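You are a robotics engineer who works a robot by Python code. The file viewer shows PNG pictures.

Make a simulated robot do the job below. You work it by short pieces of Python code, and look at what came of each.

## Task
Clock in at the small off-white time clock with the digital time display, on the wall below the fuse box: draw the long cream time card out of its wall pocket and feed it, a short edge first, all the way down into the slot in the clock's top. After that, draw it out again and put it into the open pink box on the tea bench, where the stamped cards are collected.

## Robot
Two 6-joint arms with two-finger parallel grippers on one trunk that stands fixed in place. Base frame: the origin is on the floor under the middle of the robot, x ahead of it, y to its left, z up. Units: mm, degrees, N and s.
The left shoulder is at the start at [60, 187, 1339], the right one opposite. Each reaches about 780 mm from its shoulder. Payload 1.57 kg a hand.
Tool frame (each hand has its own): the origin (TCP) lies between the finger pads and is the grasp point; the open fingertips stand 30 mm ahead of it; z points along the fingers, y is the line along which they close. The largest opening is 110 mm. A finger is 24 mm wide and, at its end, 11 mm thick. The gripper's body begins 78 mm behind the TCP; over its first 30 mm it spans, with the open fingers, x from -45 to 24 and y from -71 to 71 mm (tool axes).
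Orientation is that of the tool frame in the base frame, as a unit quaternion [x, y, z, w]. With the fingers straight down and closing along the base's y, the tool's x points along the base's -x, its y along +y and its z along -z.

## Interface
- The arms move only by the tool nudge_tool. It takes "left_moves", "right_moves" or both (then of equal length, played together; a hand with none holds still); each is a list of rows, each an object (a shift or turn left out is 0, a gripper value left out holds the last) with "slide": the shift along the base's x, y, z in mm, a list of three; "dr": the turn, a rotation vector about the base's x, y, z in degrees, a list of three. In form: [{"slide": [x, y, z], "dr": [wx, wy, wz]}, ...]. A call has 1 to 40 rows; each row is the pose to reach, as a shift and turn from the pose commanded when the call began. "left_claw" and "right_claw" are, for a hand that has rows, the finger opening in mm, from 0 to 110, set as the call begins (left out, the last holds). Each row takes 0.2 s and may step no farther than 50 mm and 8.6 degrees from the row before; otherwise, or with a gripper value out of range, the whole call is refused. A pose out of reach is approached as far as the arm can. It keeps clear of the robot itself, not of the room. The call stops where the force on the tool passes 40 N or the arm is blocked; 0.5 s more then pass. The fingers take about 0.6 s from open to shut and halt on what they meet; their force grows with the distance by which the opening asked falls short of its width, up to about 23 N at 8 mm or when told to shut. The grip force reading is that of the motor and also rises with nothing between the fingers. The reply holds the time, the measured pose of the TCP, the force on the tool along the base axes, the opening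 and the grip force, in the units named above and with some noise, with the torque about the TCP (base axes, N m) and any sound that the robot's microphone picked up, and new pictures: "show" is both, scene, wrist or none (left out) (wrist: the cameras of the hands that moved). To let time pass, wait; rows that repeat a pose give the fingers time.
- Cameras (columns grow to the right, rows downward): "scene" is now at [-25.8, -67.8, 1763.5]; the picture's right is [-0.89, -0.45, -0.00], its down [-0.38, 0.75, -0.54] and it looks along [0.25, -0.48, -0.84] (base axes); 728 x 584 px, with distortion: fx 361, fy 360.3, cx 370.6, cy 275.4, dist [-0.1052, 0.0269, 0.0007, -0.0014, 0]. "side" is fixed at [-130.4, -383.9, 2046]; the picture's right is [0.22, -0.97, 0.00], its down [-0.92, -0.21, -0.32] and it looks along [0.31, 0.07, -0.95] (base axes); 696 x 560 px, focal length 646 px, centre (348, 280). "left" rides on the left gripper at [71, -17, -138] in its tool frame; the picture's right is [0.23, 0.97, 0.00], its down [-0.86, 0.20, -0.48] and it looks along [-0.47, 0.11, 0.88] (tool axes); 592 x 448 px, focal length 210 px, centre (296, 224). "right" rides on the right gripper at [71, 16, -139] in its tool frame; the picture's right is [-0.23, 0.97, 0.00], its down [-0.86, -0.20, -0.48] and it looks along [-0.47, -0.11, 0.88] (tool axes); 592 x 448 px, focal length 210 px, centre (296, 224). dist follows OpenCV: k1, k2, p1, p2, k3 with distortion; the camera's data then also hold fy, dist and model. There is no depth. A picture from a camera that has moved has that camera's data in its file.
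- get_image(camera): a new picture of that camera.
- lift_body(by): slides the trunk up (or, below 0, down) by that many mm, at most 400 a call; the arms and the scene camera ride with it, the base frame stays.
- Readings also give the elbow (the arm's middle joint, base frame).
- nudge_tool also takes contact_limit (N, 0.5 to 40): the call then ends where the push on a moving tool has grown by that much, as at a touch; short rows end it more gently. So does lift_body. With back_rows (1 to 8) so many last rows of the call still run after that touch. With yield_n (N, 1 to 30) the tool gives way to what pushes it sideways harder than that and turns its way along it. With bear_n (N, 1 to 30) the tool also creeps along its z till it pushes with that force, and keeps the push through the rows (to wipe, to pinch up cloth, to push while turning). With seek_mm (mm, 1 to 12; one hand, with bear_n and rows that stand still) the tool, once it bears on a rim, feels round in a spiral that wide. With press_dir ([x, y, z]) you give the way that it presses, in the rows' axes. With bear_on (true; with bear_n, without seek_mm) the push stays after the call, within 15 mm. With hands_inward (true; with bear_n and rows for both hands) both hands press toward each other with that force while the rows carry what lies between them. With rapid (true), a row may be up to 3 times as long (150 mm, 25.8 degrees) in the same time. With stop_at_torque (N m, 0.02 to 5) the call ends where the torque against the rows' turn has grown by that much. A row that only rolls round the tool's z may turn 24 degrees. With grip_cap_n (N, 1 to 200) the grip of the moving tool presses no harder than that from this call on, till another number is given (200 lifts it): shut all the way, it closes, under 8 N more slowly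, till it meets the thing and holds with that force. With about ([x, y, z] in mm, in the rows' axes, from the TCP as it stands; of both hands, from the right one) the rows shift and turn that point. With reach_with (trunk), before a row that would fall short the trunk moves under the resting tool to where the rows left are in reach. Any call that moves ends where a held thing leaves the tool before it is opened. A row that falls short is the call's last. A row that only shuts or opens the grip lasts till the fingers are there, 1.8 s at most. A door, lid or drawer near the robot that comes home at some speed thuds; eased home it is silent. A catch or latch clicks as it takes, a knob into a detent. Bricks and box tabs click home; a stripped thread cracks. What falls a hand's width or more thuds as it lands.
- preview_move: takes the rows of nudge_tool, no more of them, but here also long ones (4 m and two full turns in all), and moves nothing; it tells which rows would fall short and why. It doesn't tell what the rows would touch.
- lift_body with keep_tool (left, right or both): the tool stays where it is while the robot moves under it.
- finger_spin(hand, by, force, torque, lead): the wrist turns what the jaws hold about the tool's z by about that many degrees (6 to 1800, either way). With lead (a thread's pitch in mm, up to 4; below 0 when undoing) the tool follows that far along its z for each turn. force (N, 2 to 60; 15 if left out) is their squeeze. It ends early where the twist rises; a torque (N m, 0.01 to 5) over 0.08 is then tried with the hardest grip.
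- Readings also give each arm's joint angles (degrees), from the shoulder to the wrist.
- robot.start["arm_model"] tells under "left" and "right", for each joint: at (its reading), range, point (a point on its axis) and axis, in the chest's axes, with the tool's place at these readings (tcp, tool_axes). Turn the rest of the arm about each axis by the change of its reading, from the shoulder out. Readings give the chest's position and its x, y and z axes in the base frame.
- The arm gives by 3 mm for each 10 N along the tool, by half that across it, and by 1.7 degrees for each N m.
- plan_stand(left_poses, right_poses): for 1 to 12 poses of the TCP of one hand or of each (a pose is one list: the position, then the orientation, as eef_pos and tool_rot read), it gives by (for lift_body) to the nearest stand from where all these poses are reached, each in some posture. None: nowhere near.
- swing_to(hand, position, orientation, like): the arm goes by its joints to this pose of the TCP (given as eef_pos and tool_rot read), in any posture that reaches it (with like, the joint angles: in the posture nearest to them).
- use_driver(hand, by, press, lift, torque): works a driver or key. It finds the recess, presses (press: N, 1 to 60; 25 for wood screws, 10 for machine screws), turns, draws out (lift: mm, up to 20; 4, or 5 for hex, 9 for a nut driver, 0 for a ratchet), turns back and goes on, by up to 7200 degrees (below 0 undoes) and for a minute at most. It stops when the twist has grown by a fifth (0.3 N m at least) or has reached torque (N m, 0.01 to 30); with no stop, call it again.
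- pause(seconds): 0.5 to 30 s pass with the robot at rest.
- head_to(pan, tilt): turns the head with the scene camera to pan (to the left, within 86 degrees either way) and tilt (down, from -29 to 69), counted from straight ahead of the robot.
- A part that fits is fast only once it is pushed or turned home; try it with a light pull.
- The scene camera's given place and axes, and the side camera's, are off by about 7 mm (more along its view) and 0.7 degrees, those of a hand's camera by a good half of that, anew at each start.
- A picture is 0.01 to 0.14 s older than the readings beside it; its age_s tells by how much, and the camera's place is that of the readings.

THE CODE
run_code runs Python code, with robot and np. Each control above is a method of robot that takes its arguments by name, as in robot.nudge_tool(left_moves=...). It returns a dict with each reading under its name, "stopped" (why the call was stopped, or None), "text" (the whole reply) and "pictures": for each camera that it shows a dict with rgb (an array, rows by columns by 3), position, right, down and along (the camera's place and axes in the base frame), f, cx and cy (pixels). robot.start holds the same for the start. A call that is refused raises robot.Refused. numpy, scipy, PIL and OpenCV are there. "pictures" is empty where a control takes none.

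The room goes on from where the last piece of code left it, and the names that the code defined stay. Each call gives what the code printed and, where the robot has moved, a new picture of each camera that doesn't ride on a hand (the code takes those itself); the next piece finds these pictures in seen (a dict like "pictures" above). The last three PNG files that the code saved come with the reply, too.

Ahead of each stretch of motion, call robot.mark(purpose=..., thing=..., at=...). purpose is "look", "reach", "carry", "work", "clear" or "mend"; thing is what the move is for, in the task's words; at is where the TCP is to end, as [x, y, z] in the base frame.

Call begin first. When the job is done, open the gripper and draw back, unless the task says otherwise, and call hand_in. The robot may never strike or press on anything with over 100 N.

Request:
begin()

```text
The code runs in /workdir/runs/start0.
time_s: 0.0
left_eef_pos: [281.9, -3.9, 1425.7]
left_tool_rot: [-0.001, 1.0, 0.0, 0.0]
left_contact_force: [0.5, 0.3, 0.0]
left_wrist_torque: [0.01, -0.01, 0.02]
left_grip_width: 110.0
left_grasp_force: 0.1
left_joint angles: [-40.7, 1.8, 0.0, 85.3, 0.0, 93.0, 40.7]
left_elbow: [91.0, 162.7, 1622.6]
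right_eef_pos: [305.9, -357.0, 1430.1]
right_tool_rot: [0.0, 1.0, 0.0, 0.0]
right_contact_force: [-0.1, 0.5, 0.4]
right_wrist_torque: [0.02, 0.0, -0.01]
right_grip_width: 109.8
right_grasp_force: 0.0
right_joint angles: [34.6, 3.0, 0.0, 83.0, 0.0, 94.0, -34.6]
right_elbow: [99.9, -215.9, 1622.6]
trunk travel left (down, up): [-867.0, 123.0]
chest position: [-0.5, -1.1, 1338.4]
chest axes: [[1.0, 0.0004, -0.0002], [-0.0004, 1.0, 0.0008], [0.0002, -0.0008, 1.0]]
head pan, tilt: [-63.0, 57.0]
at 0 s; pictures: scene, side
```

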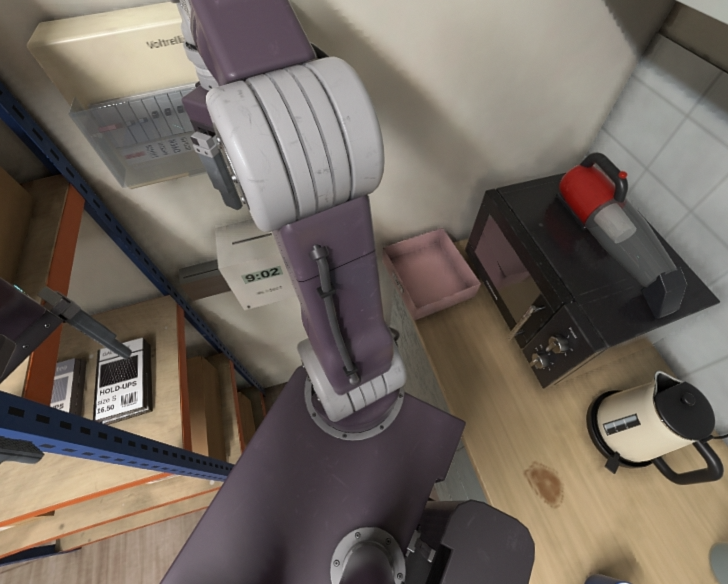

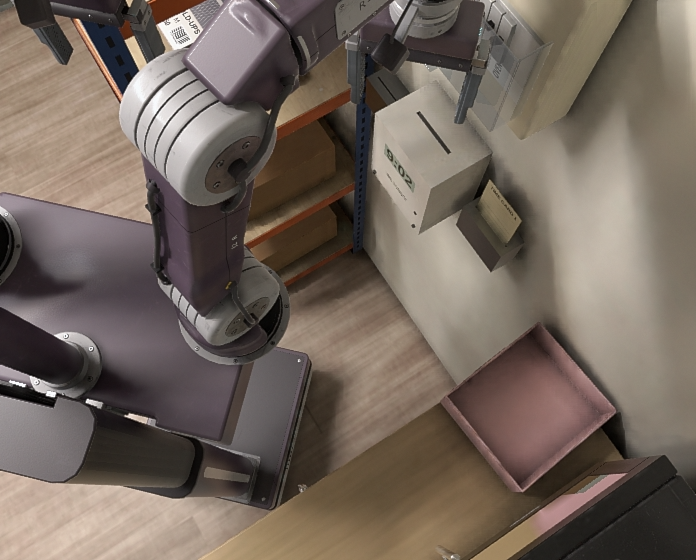

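```python
from PIL import Image
import json
print(robot.start.keys())
print(robot.start['arm_model'])
P={}
for c in ['scene','side','left','right']:
    r=robot.get_image(camera=c)
    p=r['pictures'][c]; P[c]=p
    print(c,{k:v for k,v in p.items() if k!='rgb'})
def save(p,name,box=None,s=2):
    im=Image.fromarray(np.asarray(p['rgb']).astype(np.uint8))
    if box: im=im.crop(box)
    im=im.resize((int(im.width*s),int(im.height*s)),Image.LANCZOS); im.save(name)
save(P['side'],'side.png',(340,40,580,300),4)
save(P['right'],'right.png',None,2)
save(P['left'],'left.png',None,2)
```

```text
dict_keys(['stopped', 'text', 'time_s', 'left_eef_pos', 'left_tool_rot', 'left_contact_force', 'left_wrist_torque', 'left_grip_width', 'left_grasp_force', 'left_joint angles', 'left_elbow', 'right_eef_pos', 'right_tool_rot', 'right_contact_force', 'right_wrist_torque', 'right_grip_width', 'right_grasp_force', 'right_joint angles', 'right_elbow', 'trunk travel left (down, up)', 'chest position', 'chest axes', 'head pan, tilt', 'pictures', 'arm_model'])
{'left': {'at': [-40.67, 1.76, 0.0, 85.29, 0.0, 92.95, 40.69], 'range': [[-129.0, 129.0], [-18.0, 155.0], [0.0, 0.0], [2.0, 147.0], [-164.0, 164.0], [-55.0, 115.0], [-172.0, 172.0]], 'point': [[59.7, 188.4, -99.8], [59.7, 188.5, 0.2], [61.7, 186.8, 85.9], [91.6, 161.3, 284.7], [151.2, 110.1, 322.3], [280.6, -1.1, 331.2], [280.6, -1.2, 261.2]], 'axis': [[-0.0002, 0.0008, 1.0], [0.6518, 0.7584, -0.0005], [0.0, 0.0, 0.0], [0.6518, 0.7584, -0.0005], [-0.7574, 0.6508, -0.0523], [0.6518, 0.7584, -0.0004], [-0.0003, 0.0008, 1.0]], 'slides': [False, False, False, False, False, False, False], 'tcp': [280.7, -1.3, 88.2], 'tool_axes': [[-1.0, -0.0004, -0.0003], [-0.0004, 1.0, -0.0008], [0.0003, -0.0008, -1.0]]}, 'right': {'at': [34.58, 3.05, 0.0, 82.97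, 0.0, 93.98, -34.6], 'range': [[-129.0, 129.0], [-18.0, 155.0], [0.0, 0.0], [2.0, 147.0], [-164.0, 164.0], [-55.0, 115.0], [-172.0, 172.0]], 'point': [[59.7, -186.3, -99.5], [59.7, -186.2, 0.5], [63.4, -188.8, 86.1], [99.6, -213.6, 284.0], [163.7, -257.7, 323.0], [304.1, -354.5, 335.0], [304.1, -354.5, 265.0]], 'axis': [[0.0002, -0.0008, -1.0], [0.5675, 0.8234, -0.0006], [0.0, 0.0, 0.0], [0.5675, 0.8234, -0.0006], [0.8214, -0.5661, 0.0701], [0.5675, 0.8234, -0.0006], [0.0002, -0.0009, -1.0]], 'slides': [False, False, False, False, False, False, False], 'tcp': [304.1, -354.7, 92.0], 'tool_axes': [[-1.0, -0.0004, -0.0002], [-0.0004, 1.0, -0.0009], [0.0002, -0.0009, -1.0]]}}
scene {'position': array([ -25.8,  -67.8, 1763.5]), 'right': array([-8.909e-01, -4.542e-01, -2.000e-04]), 'down': array([-0.381 ,  0.7475, -0.5442]), 'along': array([ 0.2473, -0.4847, -0.839 ]), 'f': 361.0, 'cx': 370.6, 'cy': 275.4, 'fy': 360.3, 'dist': array([-0.1052,  0.0269,  0.0007, -0.0014,  0.    ]), 'model': 'radial', 'age_s': 0.039}
side {'position': array([-130.4, -383.9, 2046. ]), 'right': array([ 0.2222, -0.975 ,  0.    ]), 'down': array([-0.9232, -0.2103, -0.3217]), 'along': array([ 0.3136,  0.0715, -0.9468]), 'f': 645.6, 'cx': 348.0, 'cy': 280.0, 'age_s': 0.086}
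left {'position': array([ 210.9,  -22. , 1563.2]), 'right': array([-0.2292,  0.9734,  0.001 ]), 'down': array([0.854 , 0.2006, 0.48  ]), 'along': array([ 0.4671,  0.1109, -0.8773]), 'f': 209.7, 'cx': 296.0, 'cy': 224.0, 'age_s': 0.053}
right {'position': array([ 232.8, -340.5, 1568. ]), 'right': array([0.2266, 0.974 , 0.0015]), 'down': array([ 0.8557, -0.1998,  0.4775]), 'along': array([ 0.4653, -0.1069, -0.8787]), 'f': 209.7, 'cx': 296.0, 'cy': 224.0, 'age_s': 0.031}
at 0 s; pictures: side.png, right.png, left.png
```

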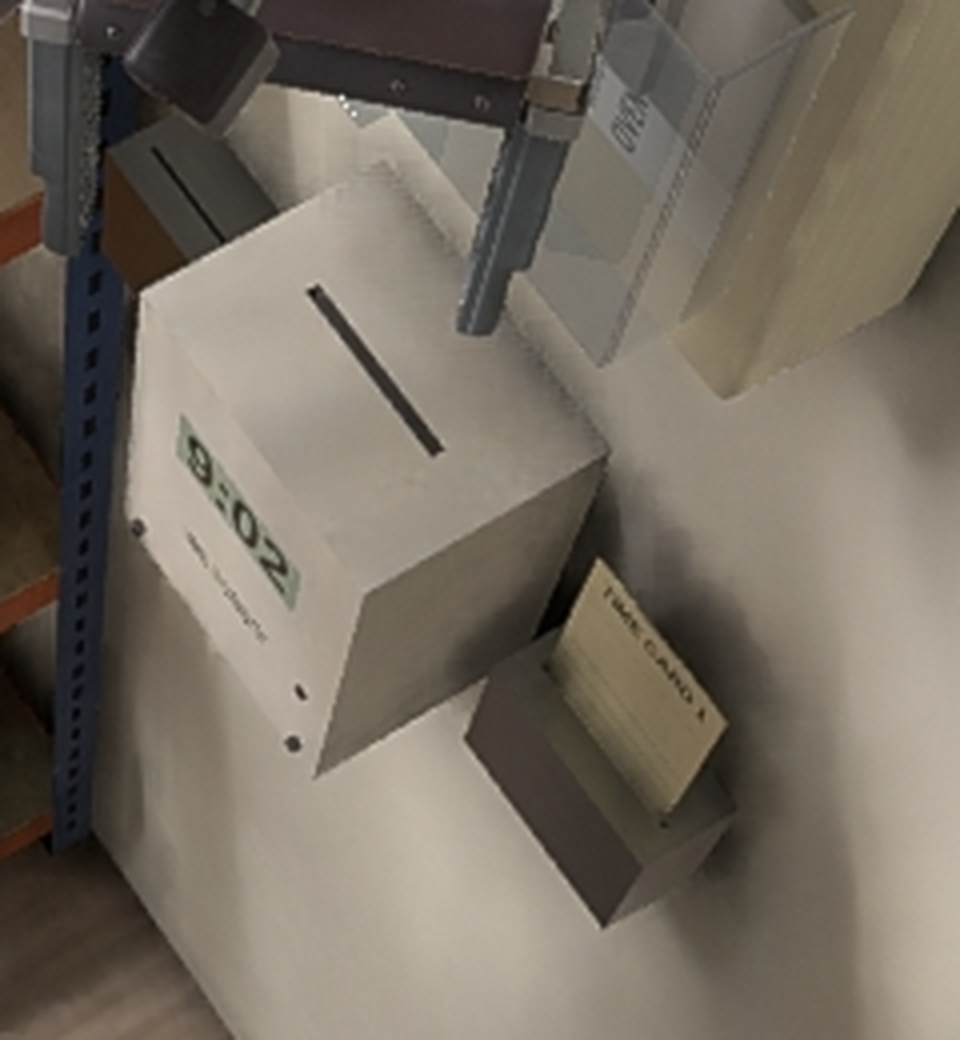

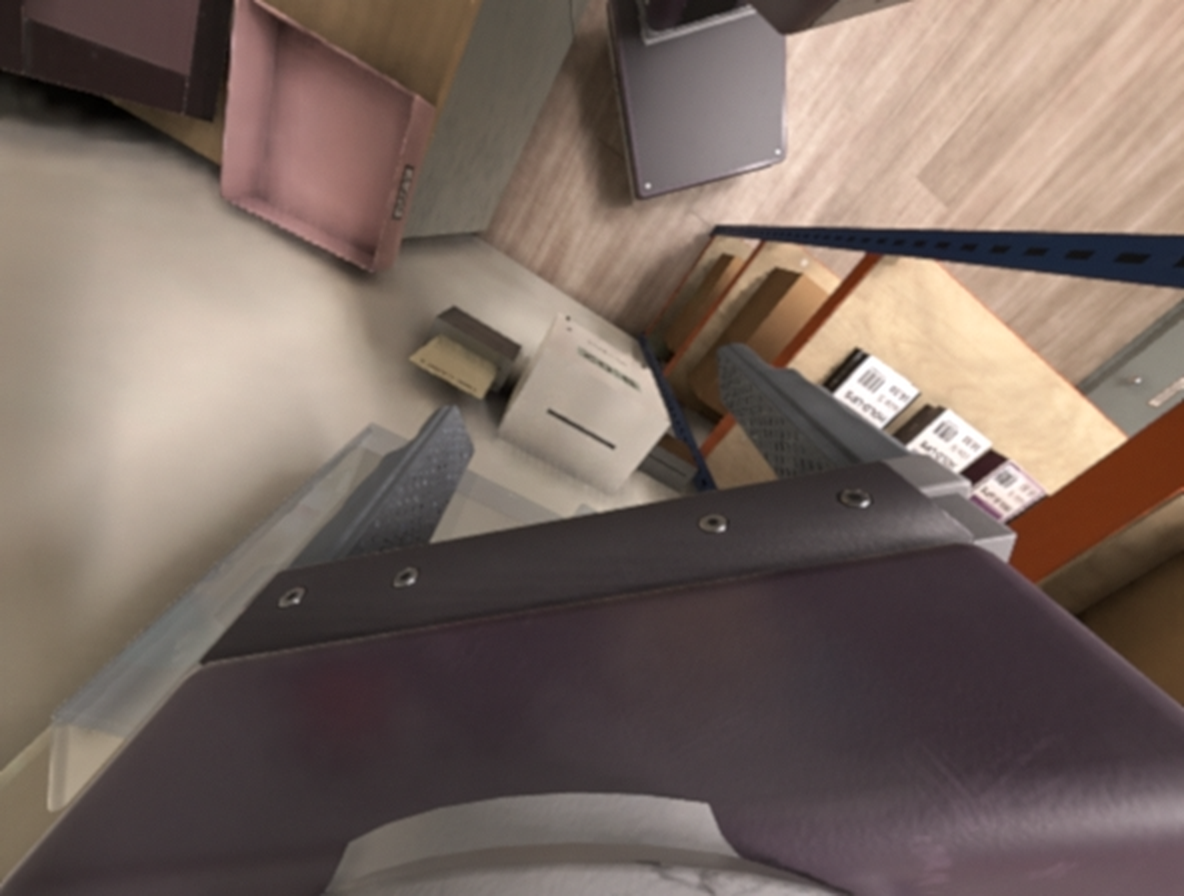

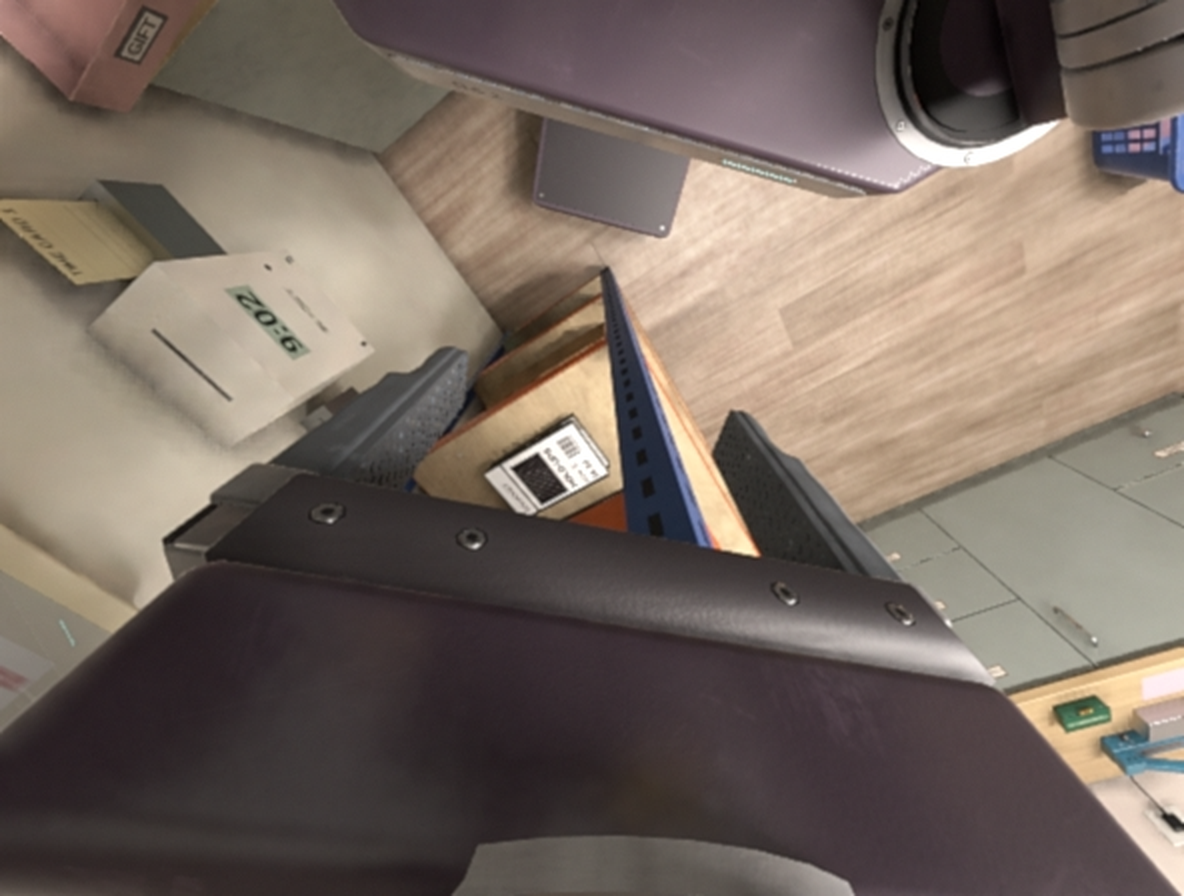

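```python
from PIL import ImageDraw
def zoom(p,name,box,s,step=10,gain=1.0):
    a=np.clip(np.asarray(p['rgb']).astype(float)*gain,0,255).astype(np.uint8)
    im=Image.fromarray(a).crop(box)
    im=im.resize((int(im.width*s),int(im.height*s)),Image.BICUBIC)
    d=ImageDraw.Draw(im)
    for x in range((box[0]//step+1)*step,box[2],step):
        d.line([((x-box[0])*s,0),((x-box[0])*s,6)],fill=(255,0,0)); d.text(((x-box[0])*s-8,7),str(x),fill=(255,0,0))
    for y in range((box[1]//step+1)*step,box[3],step):
        d.line([(0,(y-box[1])*s),(6,(y-box[1])*s)],fill=(255,0,0)); d.text((8,(y-box[1])*s-5),str(y),fill=(255,0,0))
    im.save(name)
def avg(c,n=6):
    ps=[robot.get_image(camera=c)['pictures'][c] for i in range(n)]
    p=dict(ps[-1]); p['rgb']=np.mean([np.asarray(q['rgb']).astype(float) for q in ps],0)
    for k in ['position','right','down','along']: p[k]=np.mean([q[k] for q in ps],0)
    return p
P={c:avg(c) for c in ['scene','side','left','right']}
zoom(P['right'],'right.png',(190,140,360,270),7)
zoom(P['left'],'left.png',(0,70,200,240),6)
zoom(P['scene'],'scene.png',(20,0,320,320),4,20)
```

```text
at 0 s; pictures: right.png, left.png, scene.png
```

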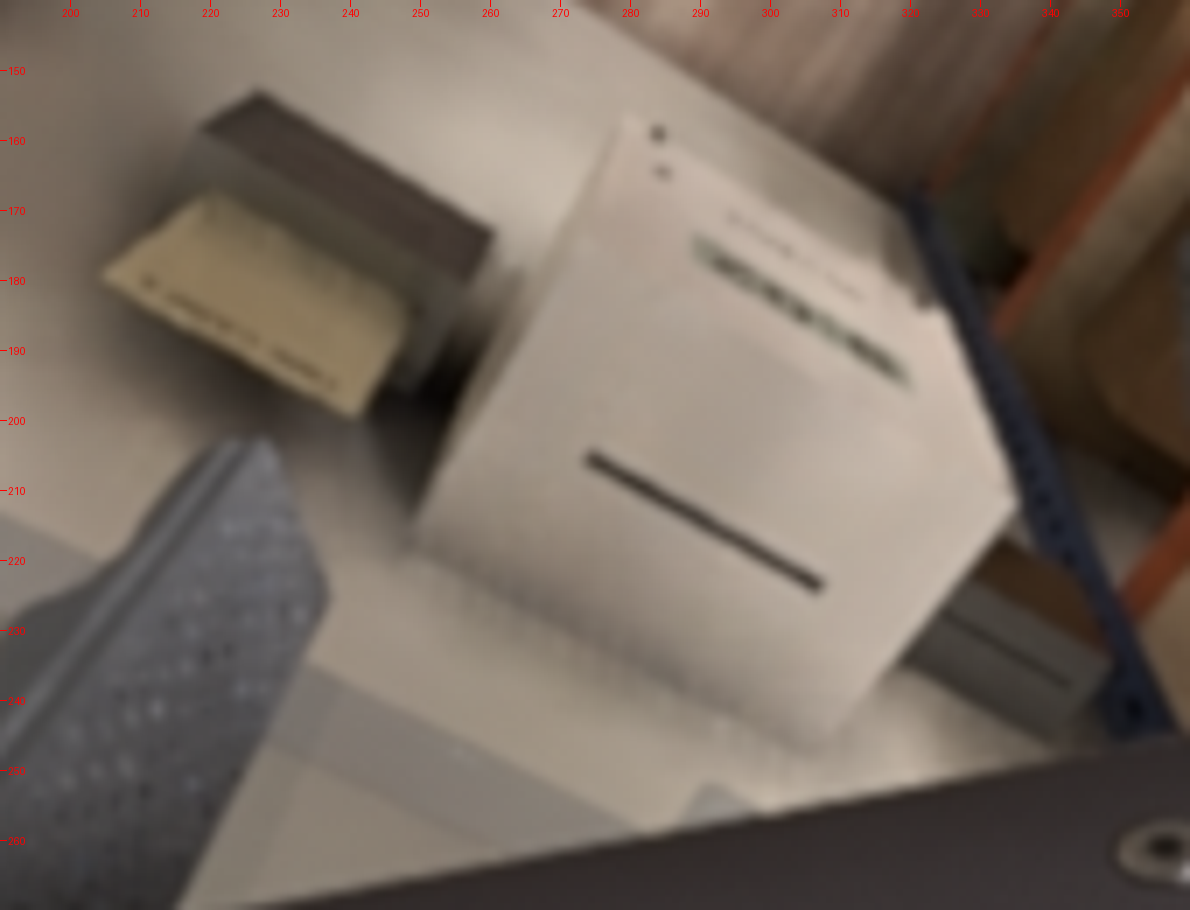

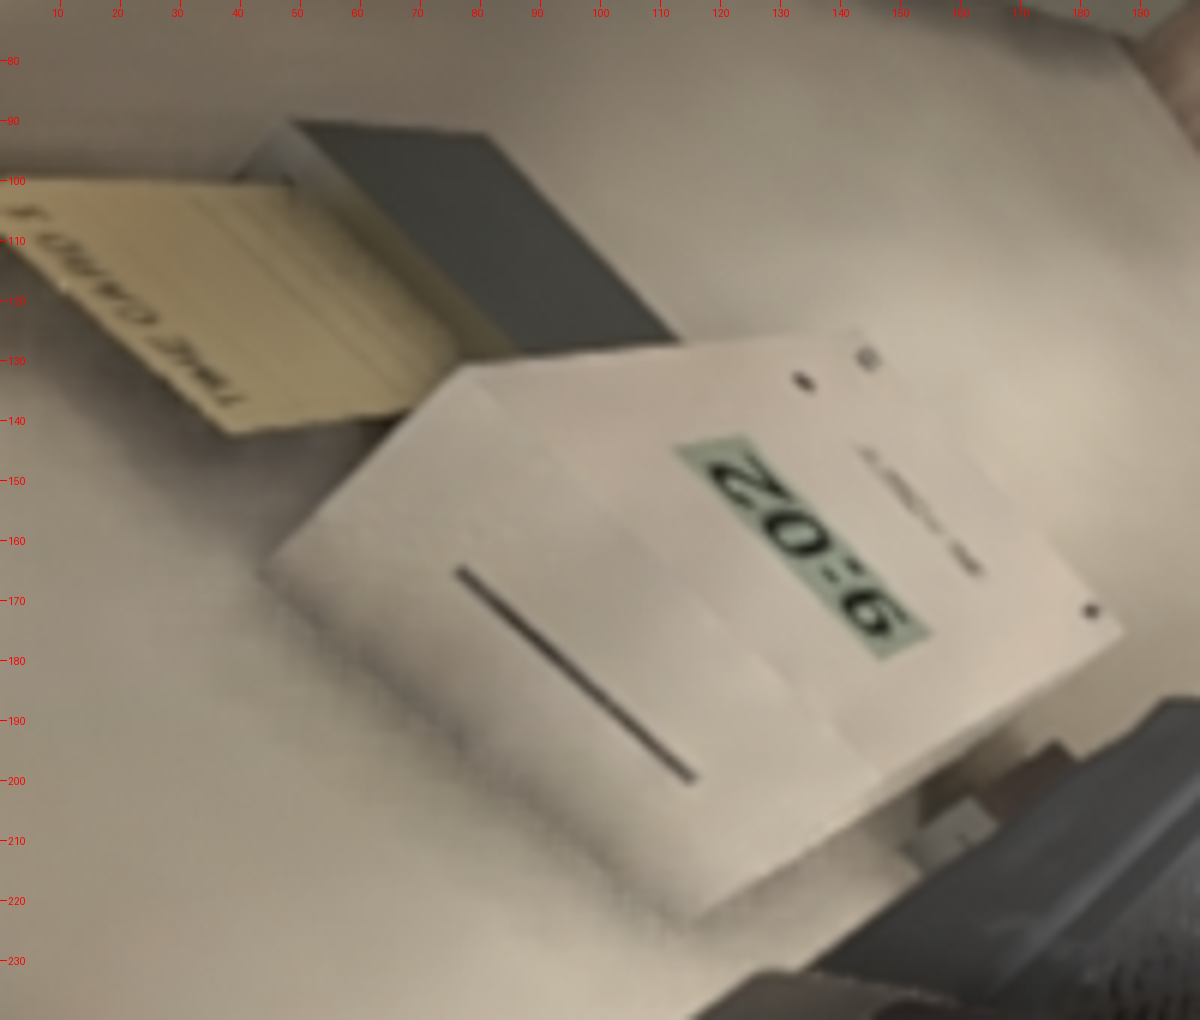

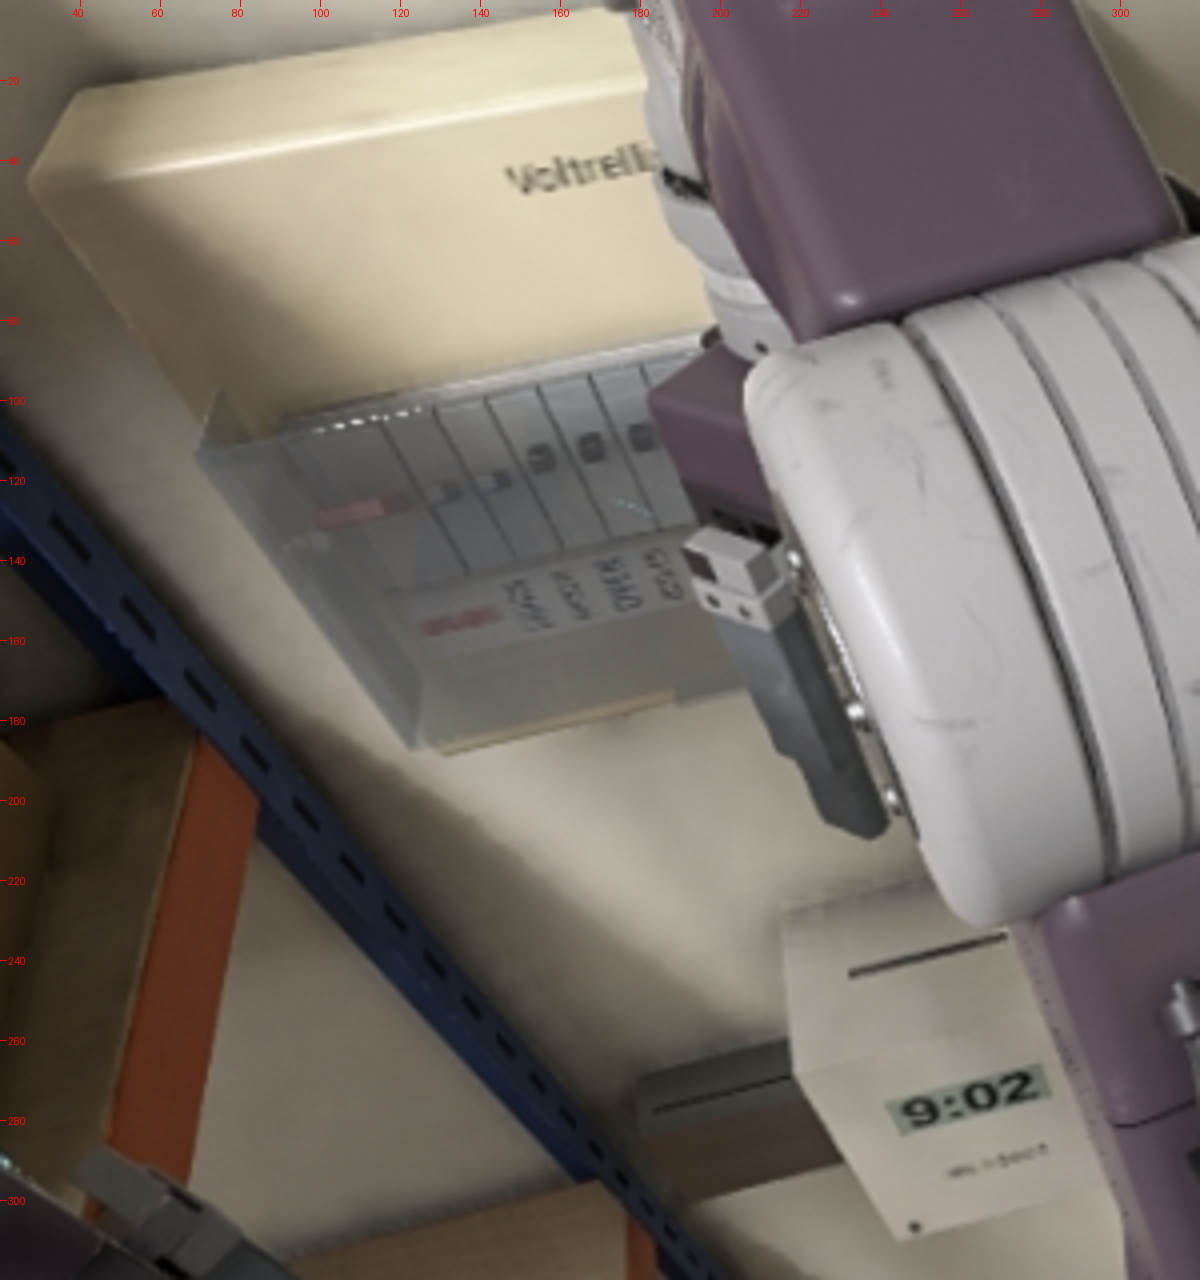

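```python
import cv2
from scipy.optimize import least_squares
from scipy.spatial.transform import Rotation as R
np.set_printoptions(precision=1,suppress=True,linewidth=160)
def ray(p,u,v):
    if 'dist' in p:
        K=np.array([[p['f'],0,p['cx']],[0,p['fy'],p['cy']],[0,0,1]])
        x,y=cv2.undistortPoints(np.array([[[u,v]]],float),K,np.array(p['dist']))[0,0]
    else: x,y=(u-p['cx'])/p['f'],(v-p['cy'])/p['f']
    d=x*np.array(p['right'])+y*np.array(p['down'])+np.array(p['along'])
    return np.array(p['position'],float),d/np.linalg.norm(d)
def proj(p,X):
    d=np.array(X,float)-p['position']; x=d@p['right']/(d@p['along']); y=d@p['down']/(d@p['along'])
    if 'dist' in p:
        k1,k2,p1,p2,k3=p['dist']; r2=x*x+y*y; s=1+k1*r2+k2*r2*r2
        x,y=x*s+2*p1*x*y+p2*(r2+2*x*x),y*s+p1*(r2+2*y*y)+2*p2*x*y
        return np.array([p['cx']+p['f']*x,p['cy']+p['fy']*y])
    return np.array([p['cx']+p['f']*x,p['cy']+p['f']*y])
def tri(obs):
    A=np.zeros((3,3));b=np.zeros(3)
    for p,uv in obs:
        o,d=ray(p,*uv);M=np.eye(3)-np.outer(d,d);A+=M;b+=M@o
    X=np.linalg.solve(A,b)
    return X,[proj(p,X)-uv for p,uv in obs]
S=lambda x,y:('side',(340+x/4,40+y/4))
Rr=lambda x,y:('right',(190+x/7,140+y/7))
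L=lambda x,y:('left',(x/6,70+y/6))
C=lambda x,y:('scene',(20+x/4,y/4))
pts={
'slotL':[S(312,288),Rr(823,588),L(694,781),C(849,974)],
'slotR':[S(439,453),Rr(587,456),L(457,568),C(1007,936)],
'clkFL':[S(141,293),Rr(1018,498),L(885,778),C(797,1073)],
'clkFR':[S(366,595),L(465,365)],
'clkBR':[S(609,452),Rr(411,538),L(258,571)],
'clkBL':[S(386,160),Rr(815,752),L(692,925),C(781,905)],
'clkFRb':[S(314,779),Rr(626,115),L(858,326)],
'screwR':[S(293,743),Rr(657,133),L(867,358)],
'screwL':[S(138,527),L(1091,611),C(914,1226)],
'cardTL':[S(599,557),Rr(359,420),L(231,436)],
'cardTR':[S(728,722),Rr(100,275)],
'cardBR':[S(671,815),Rr(207,192),L(292,184)],
'cardBL':[S(548,660),Rr(412,308)],
'pocFR':[S(642,866),Rr(200,128),L(291,120)],
'pocFRb':[S(604,928),Rr(260,90),L(486,133)],
'pocFLb':[S(465,738),Rr(497,233)],
'pinkA':[('side',(541,323)),('right',(376/2,273/2)),('scene',(384,246)),('left',(35,50))],
'pinkB':[('side',(616,412)),('right',(221/2,195/2)),('scene',(443,229))],
'pinkC':[('side',(519,492)),('scene',(481,284))],
'pinkD':[('side',(441,401)),('right',(417/2,96/2)),('scene',(416,309))],
}
X={}
for k,o in pts.items():
    X[k],e=tri([(P[c],uv) for c,uv in o]); print(k,X[k],e)
zoom(P['side'],'side.png',(400,0,660,200),4.5,20,1.2)
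zoom(P['side'],'side2.png',(420,300,696,560),4,20,1.3)
```

```text
slotL [ 470.1 -364.1 1139.6] [array([0.3, 3.5]), array([1.4, 1.4]), array([-0.8,  0.5]), array([-0. ,  0.1])]
slotR [ 406.  -426.7 1140.8] [array([-0.1,  3.6]), array([1.7, 1.5]), array([-1.1,  0.3]), array([ 0.1, -0.4])]
clkFL [ 452.1 -296.9 1140.3] [array([0.3, 3.4]), array([1.1, 1.7]), array([-1.1,  0.2]), array([-0.5,  0.5])]
clkFR [ 340.6 -408.1 1140.9] [array([-0.9,  2. ]), array([-0.8,  1.7])]
clkBR [ 421.7 -491.7 1140.8] [array([-0.4,  3.4]), array([1.3, 1.8]), array([-1.5, -0. ])]
clkBL [ 539.  -382.4 1135.8] [array([0.2, 3.9]), array([0.7, 2.1]), array([-2.5,  1. ]), array([-0.4,  2.3])]
clkFRb [ 338.6 -408.2  954.7] [array([-0.4,  3.2]), array([1.5, 1.1]), array([-1.5,  0.5])]
screwR [ 346.5 -395.7  970.8] [array([-0.2,  3.4]), array([1.8, 1.5]), array([-1.6,  0.1])]
screwL [ 440.1 -303.3  969.8] [array([-0.7,  2.4]), array([-0.8,  1. ]), array([-0.7,  0.1])]
cardTL [ 380.8 -496.3 1131.8] [array([-0.2,  2.9]), array([1.5, 1.4]), array([-1.8,  0. ])]
cardTR [ 311.9 -548.6 1156.5] [array([-1.6,  1.2]), array([-0.7,  1.2])]
cardBR [ 319.3 -554.4 1034.3] [array([-1.6,  4.2]), array([1.7, 2.2]), array([-2.9, -0.1])]
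cardBL [ 359.9 -486.4 1083.7] [array([-1.5,  0.8]), array([-0.7,  0.9])]
pocFR [ 296.5 -547.2 1034.4] [array([-0.6,  2.9]), array([1.8, 1.7]), array([-2.5, -0.6])]
pocFRb [ 296.4 -547.8  956.8] [array([-0.5,  2.9]), array([1.8, 1.3]), array([-2.2, -0.3])]
pocFLb [ 359.3 -467.6  999. ] [array([-0.3,  0.1]), array([-0.2,  0.1])]
pinkA [ 231.3 -651.2  933.9] [array([-1.1,  2.1]), array([-0.1,  1.4]), array([-0.9,  0.9]), array([-2.4, -1.2])]
pinkB [ 101.1 -790.8  944.7] [array([-1.6,  2.4]), array([1.4, 0.8]), array([-0.1, -1.5])]
pinkC [ -59.8 -650.7  946.2] [array([-0.5,  1.1]), array([-0.6, -0.4])]
pinkD [  62.7 -505.9  940. ] [array([ 2.1, -1.6]), array([ 1.7, -0.4]), array([1.4, 0.2])]
at 0 s; pictures: side.png, side2.png
```

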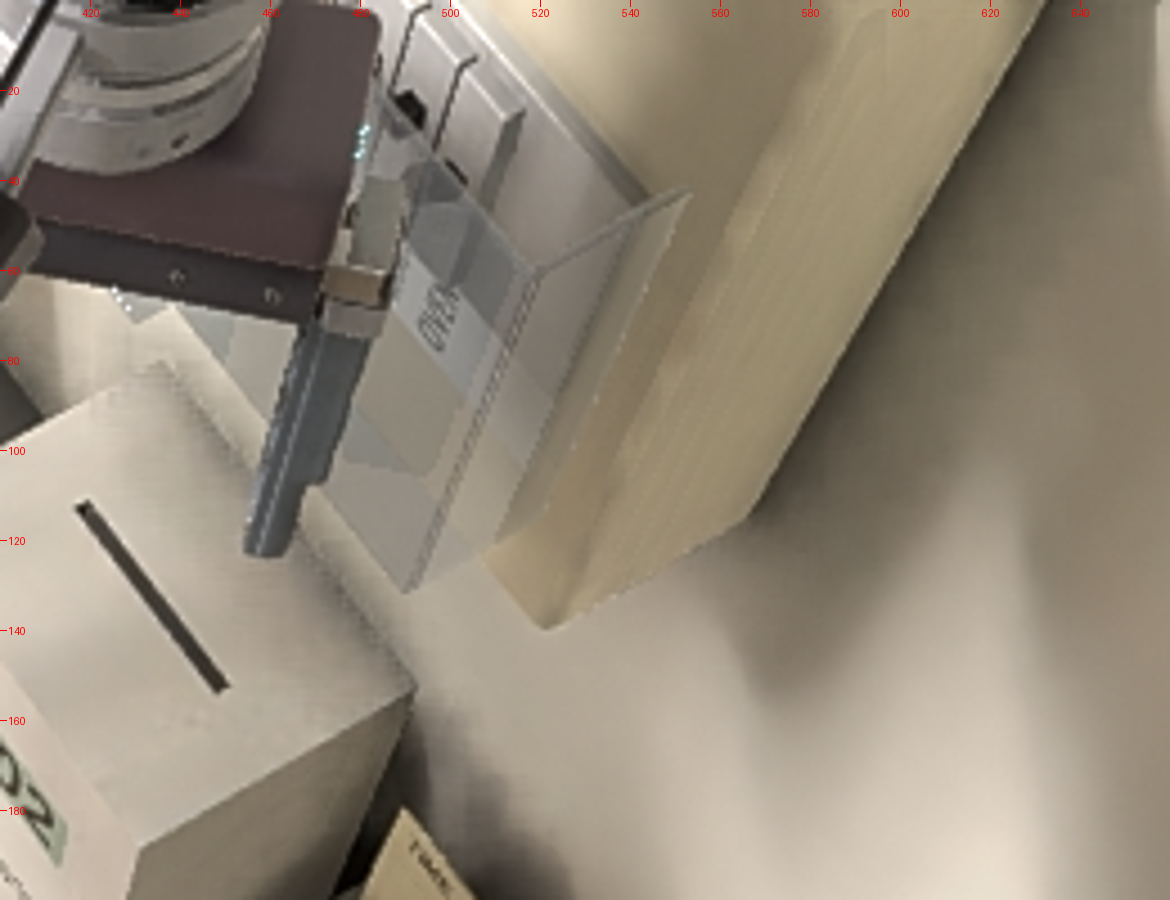

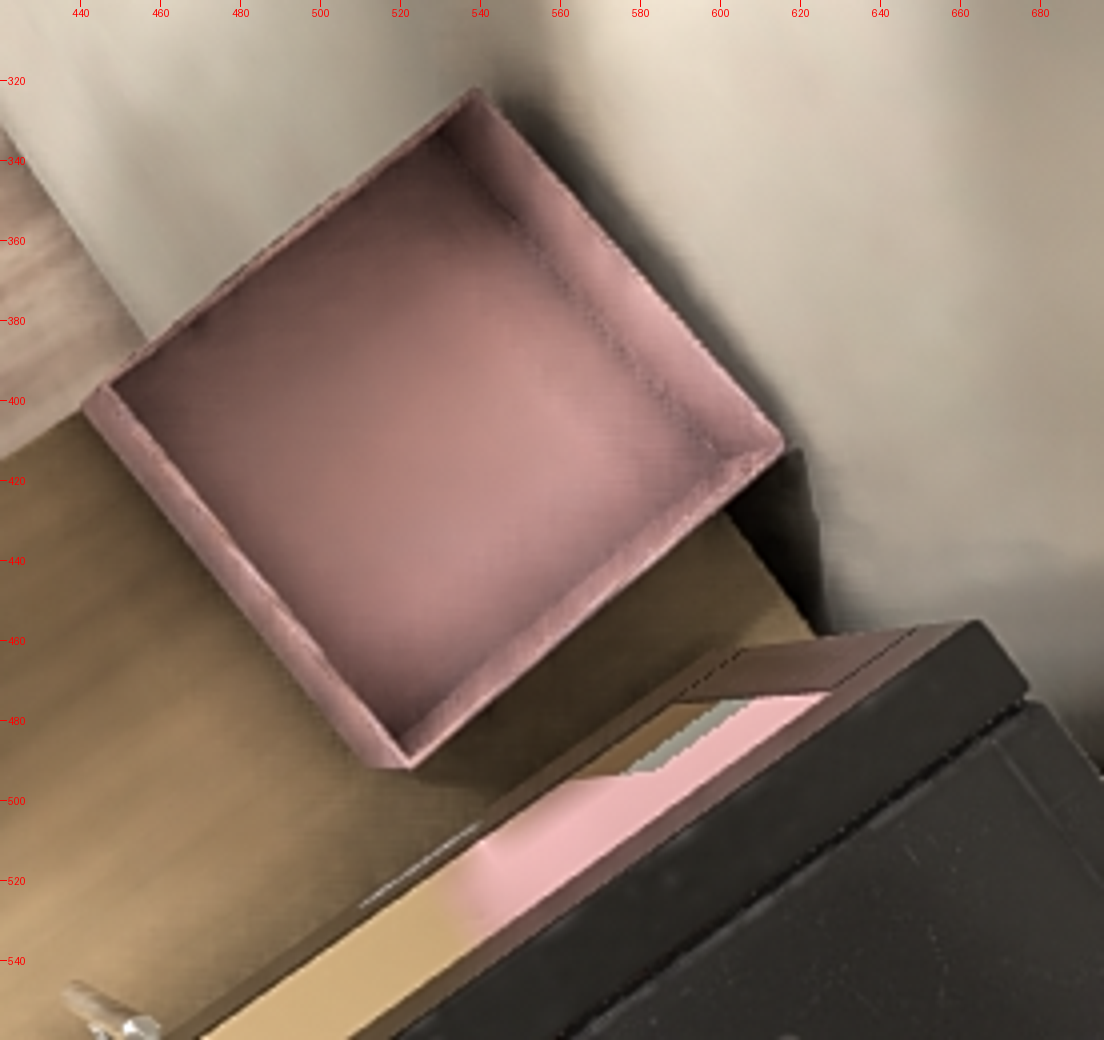

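```python
S2=lambda x,y:('side',(400+x/4.5,y/4.5))
S3=lambda x,y:('side',(420+x/4,300+y/4))
pts['pinkA']=[S3(478,86),('right',(376/2,273/2)),('scene',(384,246))]
pts['pinkB']=[S3(787,442),('right',(221/2,195/2)),('scene',(443,229))]
pts['pinkC']=[S3(411,769),('scene',(481,284))]
pts['pinkD']=[S3(101,382),('right',(417/2,96/2)),('scene',(416,309))]
def corr(p,d):
    q=dict(p); q['position']=np.array(p['position'])+d[:3]; Q=R.from_rotvec(np.radians(d[3:]))
    for k in ['right','down','along']: q[k]=Q.apply(p[k])
    return q
names=dict(th=45,sl=75,sr=-15,sn=590,top=1140,cl=110,cr=-48,cf=530,wall=648,cb=955,kl=-82,kr=-166,kn=619,kt=1132,pt=1034,pr=-177,pl=-70,pf=597,pb=957)
struct={'slotL':('sl','sn','top'),'slotR':('sr','sn','top'),'clkFL':('cl','cf','top'),'clkFR':('cr','cf','top'),'clkBR':('cr','wall','top'),'clkBL':('cl','wall','top'),'clkFRb':('cr','cf','cb'),
'cardTL':('kl','kn','kt'),'cardTR':('kr','kn','kt'),'cardBR':('kr','kn','pt'),'cardBL':('kl','kn','pt'),'pocFR':('pr','pf','pt'),'pocFRb':('pr','pf','pb'),'pocFLb':('pl','pf','pb')}
free=[k for k in pts if k not in struct]; cams=list(P)
def unpack(x):
    D={c:x[6*i:6*i+6] for i,c in enumerate(cams)}; g=dict(zip(names,x[24:24+len(names)])); f=x[24+len(names):].reshape(-1,3)
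    t=np.radians(g['th']); a=np.array([np.cos(t),np.sin(t),0]); n=np.array([np.sin(t),-np.cos(t),0])
    Y={k:g[s[0]]*a+g[s[1]]*n+[0,0,g[s[2]]] for k,s in struct.items()}; Y.update(zip(free,f))
    return D,g,Y,a,n
def res(x):
    D,g,Y,a,n=unpack(x); r=[]
    Pc={c:corr(P[c],D[c]) for c in cams}
    for k,o in pts.items():
        for c,uv in o: r+=list((proj(Pc[c],Y[k])-uv)/(1.0 if 'pink' in k or k=='clkBL' else 0.4))
    for c in cams:
        s=1 if c in('scene','side') else .55
        r+=list(D[c][:3]/(5*s))+list(D[c][3:]/(.45*s))
    return np.array(r)
x0=np.r_[np.zeros(24),list(names.values()),np.concatenate([X[k] for k in free])]
o=least_squares(res,x0,loss='soft_l1'); D,g,Y,a,n=unpack(o.x)
print(o.cost,{k:round(v,1) for k,v in g.items()}); print({c:np.round(D[c],2).tolist() for c in D})
Pc={c:corr(P[c],D[c]) for c in cams}
up=np.array([0,0,1.])
W=lambda X:np.array([X@a,X@n,X[2]])
B=lambda u,v,z:u*a+v*n+z*up
for k in free: print(k,Y[k],W(Y[k]))
def hit(p,uv,nrm,c):
    o,d=ray(p,*uv); return o+d*(c-o@nrm)/(d@nrm)
for nm,(c,uv) in {'fuse back bottom R':S2(748,516),'fuse top back L':C(80,92)}.items(): print(nm,W(hit(Pc[c],uv,n,g['wall'])))
zb=hit(Pc['side'],S2(748,516)[1],n,g['wall'])[2]
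print('fuse front bottom R',W(hit(Pc['side'],S2(545,630)[1],up,zb)))
for nm,o in {'lid FRb':[S2(408,593),('right',(372/2,424/2))],'lid FLb':[S2(133,322),Rr(708,783),C(412,750)],'lid FRt':[S2(535,272),('right',(52/2,717/2))]}.items():
    Z,e=tri([(Pc[c],uv) for c,uv in o]); print(nm,W(Z),e)
print('tcp',W(np.array(robot.start['right_eef_pos'])),'shoulder',W(np.array([60,-187,1339.])))
```

```text
27.45334324450912 {'th': np.float64(44.8), 'sl': np.float64(74.0), 'sr': np.float64(-15.1), 'sn': np.float64(586.8), 'top': np.float64(1141.6), 'cl': np.float64(108.7), 'cr': np.float64(-50.2), 'cf': np.float64(526.9), 'wall': np.float64(643.9), 'cb': np.float64(953.6), 'kl': np.float64(-81.8), 'kr': np.float64(-166.8), 'kn': np.float64(617.9), 'kt': np.float64(1132.7), 'pt': np.float64(1031.9), 'pr': np.float64(-178.2), 'pl': np.float64(-70.6), 'pf': np.float64(596.6), 'pb': np.float64(954.8)}
{'scene': [-1.66, -0.31, 1.03, -0.05, 0.14, 0.1], 'side': [-0.38, 2.45, 0.62, -0.11, 0.41, -0.19], 'left': [-0.8, -0.95, -0.52, -0.2, -0.01, -0.16], 'right': [1.56, 0.33, 0.02, 0.18, -0.03, 0.16]}
screwR [ 344.1 -396.3  969.8] [-35.3 523.6 969.8]
screwL [ 435.9 -305.1  969.1] [ 94.  523.7 969.1]
pinkA [ 228.8 -650.8  932.7] [-296.5  622.9  932.7]
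pinkB [ 100.2 -798.2  933.9] [-491.7  636.7  933.9]
pinkC [ -65.3 -660.   935.4] [-511.6  422.1  935.4]
pinkD [  63.  -509.7  933. ] [-314.7  405.8  933. ]
fuse back bottom R [-128.8  643.9 1353.5]
fuse top back L [ 187.2  643.9 1586.9]
fuse front bottom R [-127.5  575.2 1353.5]
lid FRb [-114.2  528.5 1394.6] [array([-0.,  0.]), array([-0.,  0.])]
lid FLb [  49.2  510.8 1394.9] [array([-30.2, -33. ]), array([49. , 20.8]), array([ 79.5, -12.2])]
lid FRt [-114.6  528.2 1523.4] [array([-0. ,  0.5]), array([0.1, 1.4])]
tcp [ -34.7  468.8 1430.1] shoulder [ -89.3  174.9 1339. ]
at 0 s; pictures: none, as the robot has not moved
```

```python
def vz(obs):
    A=[];b=[]
    for c,uv in obs:
        o,d=ray(Pc[c],*uv);o=W(o);d=W(d);m=np.array([d[2],-d[1]]);m/=np.linalg.norm(m);A.append(m);b.append(m@o[1:])
    s=np.linalg.lstsq(np.array(A),np.array(b),rcond=None)[0]
    return s,np.array(A)@s-b,[round(W(hit(Pc[c],uv,up,s[1]))[0]) for c,uv in obs]
print('lid front top',vz([S2(535,272),C(197,458),('right',(26,358.5))]))
print('lid front bot',vz([S2(408,593),C(412,750),('right',(186,212)),Rr(708,783)]))
print('lid back top',vz([S2(692,192),C(222,387)]))
print('fuse front bot',vz([S2(545,630),C(440,756)]))
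print('post base',W(hit(Pc['left'],(303,134),up,0)),W(hit(Pc['right'],(357,115),up,0)))
print('back post base',W(hit(Pc['side'],(358,252),up,0)))
for nm,o in {'shelf corner front':[('left',(306,168)),('right',(441,127)),('scene',(188,470))],'shelf corner back':[('scene',(181,304))]}.items():
    if len(o)>1:
        Z,e=tri([(Pc[c],uv) for c,uv in o]); print(nm,W(Z),e)
lt=np.array(robot.start['left_eef_pos'])
for dx in(-24,45):
    for dy in(-71,71): print('left hand corner',W(lt+[dx,dy,78]))
AM=robot.start['arm_model']['right']
def fk(q,chest):
    T=np.eye(4); Js=[]
    for i in range(7):
        ax=np.array(AM['axis'][i]);pt=np.array(AM['point'][i])
        Js.append((T@np.r_[pt,1])[:3]+chest)
        if np.linalg.norm(ax)<.5: continue
        Q=R.from_rotvec(ax*np.radians(q[i]-AM['at'][i])).as_matrix();M=np.eye(4);M[:3,:3]=Q;M[:3,3]=pt-Q@pt;T=T@M
    return (T@np.r_[AM['tcp'],1])[:3]+chest, T[:3,:3]@np.array(AM['tool_axes']).T, Js
def ik(p,Q,chest,q0):
    def f(x):
        pp,QQ,_=fk(np.insert(x,2,0),chest); return np.r_[pp-p,300*R.from_matrix(QQ@Q.as_matrix().T).as_rotvec()]
    o=least_squares(f,np.delete(q0,2)); return np.insert(o.x,2,0),o.cost
def ori(t):
    t=np.radians(t); z=n*np.cos(t)-up*np.sin(t); y=a; return R.from_matrix(np.c_[np.cross(y,z),y,z])
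ch0=np.array(robot.start['chest position'])
for dz in(-180,-220,-260):
  for t in(15,20):
    for nm,p,tt in[('pre',B(-124,540,1150),t),('grip',B(-124,604,1120),t),('lift',B(-124,604,1205),t),('over',B(29.5,573,1312),t),('in',B(29.5,573,1175),t),('box',B(-400,585,920),85)]:
        q,c=ik(p,ori(tt),ch0+[0,0,dz],np.array([45,20,0,120,0,-30,0.]) if nm!='box' else np.array([80,80,0,60,0,40,-30.]))
        print(dz,t,nm,q,round(c,1))
  pl=dict(Pc['left']);pl['position']=pl['position']+[0,0,dz];print('left cam slot',proj(pl,Y['slotL']),proj(pl,Y['slotR']))
```

```text
lid front top (array([ 529.8, 1521.3]), array([ 0.2, -1.3,  1.1]), [-113, 173, -117])
lid front bot (array([ 522.5, 1397.4]), array([ 4. ,  0.3,  3.2, -7.4]), [-115, 171, -114, -11])
lid back top (array([ 571.6, 1520.9]), array([ 0., -0.]), [-115, 173])
fuse front bot (array([ 576.5, 1351.4]), array([-0., -0.]), [-127, 188])
post base [282.5 204.7   0. ] [290.6 210.5   0. ]
back post base [278.8 622.1   0. ]
shelf corner front [296.3 213.3 901. ] [array([4.6, 1.1]), array([-1.7, -3.5]), array([-0.5, -7.4])]
left hand corner [ 130.1  234.9 1503.7]
left hand corner [ 230.2  134.2 1503.7]
left hand corner [ 179.   283.6 1503.7]
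left hand corner [ 279.1  182.9 1503.7]
-180 15 pre [ 59.7  -0.2   0.  163.9 -16.4 -59.2   4.7] 0.0
-180 15 grip [ 55.   16.9   0.  151.7 -10.6 -63.7   2.2] 0.0
-180 15 lift [ 55.   -3.2   0.  145.4 -15.6 -38.    9.9] 0.0
-180 15 over [  9.1 -14.9   0.  128.2  83.  -35.  -70.7] 0.0
-180 15 in [  9.    3.8   0.  147.4  45.6 -52.8 -20.9] 0.0
-180 15 box [ 83.7  61.4   0.   60.6   3.8  54.2 -40.7] 0.0
-180 20 pre [ 59.1  -5.8   0.  160.7 -18.3 -45.8   8.2] 0.0
-180 20 grip [ 54.7  12.2   0.  149.4 -11.4 -51.9   3.8] 0.0
-180 20 lift [ 54.7  -5.5   0.  141.7 -19.9 -27.4  14.5] 0.0
-180 20 over [ 10.1 -14.8   0.  123.5  98.4 -33.1 -86.4] 0.0
-180 20 in [ 10.1   0.5   0.  144.3  51.4 -43.7 -28.6] 0.0
-180 20 box [ 83.7  61.4   0.   60.6   3.8  54.2 -40.7] 0.0
left cam slot [ 19.  248.9] [-57.8 198.5]
-220 15 pre [ 59.7 -12.7   0.  159.6 -20.7 -43.2  11.6] 0.0
-220 15 grip [ 55.    6.4   0.  149.7 -12.2 -51.5   5.1] 0.0
-220 15 lift [ 55.   -9.6   0.  140.3 -21.4 -27.   16.7] 0.0
-220 15 over [  9.1 -16.5   0.  120.3  96.6 -34.9 -87.3] 0.0
-220 15 in [  9.   -4.    0.  143.2  53.5 -45.1 -33. ] 0.0
-220 15 box [ 83.7  57.2   0.   59.6   3.6  59.3 -40.3] 0.0
-220 20 pre [ 59.1 -16.1   0.  155.7 -25.6 -31.5  17.4] 0.0
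-220 20 grip [ 54.7   2.8   0.  146.6 -14.1 -40.    7.6] 0.0
-220 20 lift [ 54.7 -10.8   0.  136.  -31.5 -17.4  27.1] 0.0
-220 20 over [  10.1  -15.8    0.   115.1  111.6  -35.5 -102.3] 0.0
-220 20 in [ 10.1  -6.2   0.  139.6  62.6 -37.4 -43.3] 0.0
-220 20 box [ 83.7  57.2   0.   59.6   3.6  59.3 -40.3] 0.0
left cam slot [-18.4 267.8] [-113.4  212.4]
-260 15 pre [ 59.7 -21.5   0.  153.7 -29.1 -29.9  21.9] 0.0
-260 15 grip [ 55.   -2.3   0.  146.  -15.1 -39.5   9.2] 0.0
-260 15 lift [ 55.1 -14.    0.  133.9 -33.6 -17.4  29.8] 0.0
-260 15 over [   9.1  -16.8    0.   111.5  108.9  -37.  -102.5] 0.0
-260 15 in [  9.1  -9.8   0.  137.8  64.2 -39.2 -47.3] 0.0
-260 15 box [ 83.7  54.    0.   56.8   3.4  65.4 -39.8] 0.0
-260 20 pre [ 59.1 -23.    0.  149.3 -40.5 -20.3  33.9] 0.0
-260 20 grip [ 54.7  -4.7   0.  142.3 -19.  -28.7  13.5] 0.0
-260 20 lift [ 54.7 -14.2   0.  129.3 -62.5 -10.1  58.9] 0.0
-260 20 over [ 10.1 -15.4   0.  105.7 -57.9  39.5  64.5] 0.0
-260 20 in [ 10.1 -11.    0.  133.7  76.8 -33.7 -60.7] 0.0
-260 20 box [ 83.7  54.    0.   56.8   3.4  65.4 -39.8] 0.0
left cam slot [-67.6 292.5] [-189.7  231.6]
at 0 s; pictures: none, as the robot has not moved
```

```python
zoom(P['left'],'left.png',(190,110,440,300),4.5,20,1.3)
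zoom(P['right'],'right.png',(330,90,592,330),4,20,1.2)
zoom(P['scene'],'scene.png',(0,150,280,560),3,20,1.3)
```

```text
at 0 s; pictures: left.png, right.png, scene.png
```

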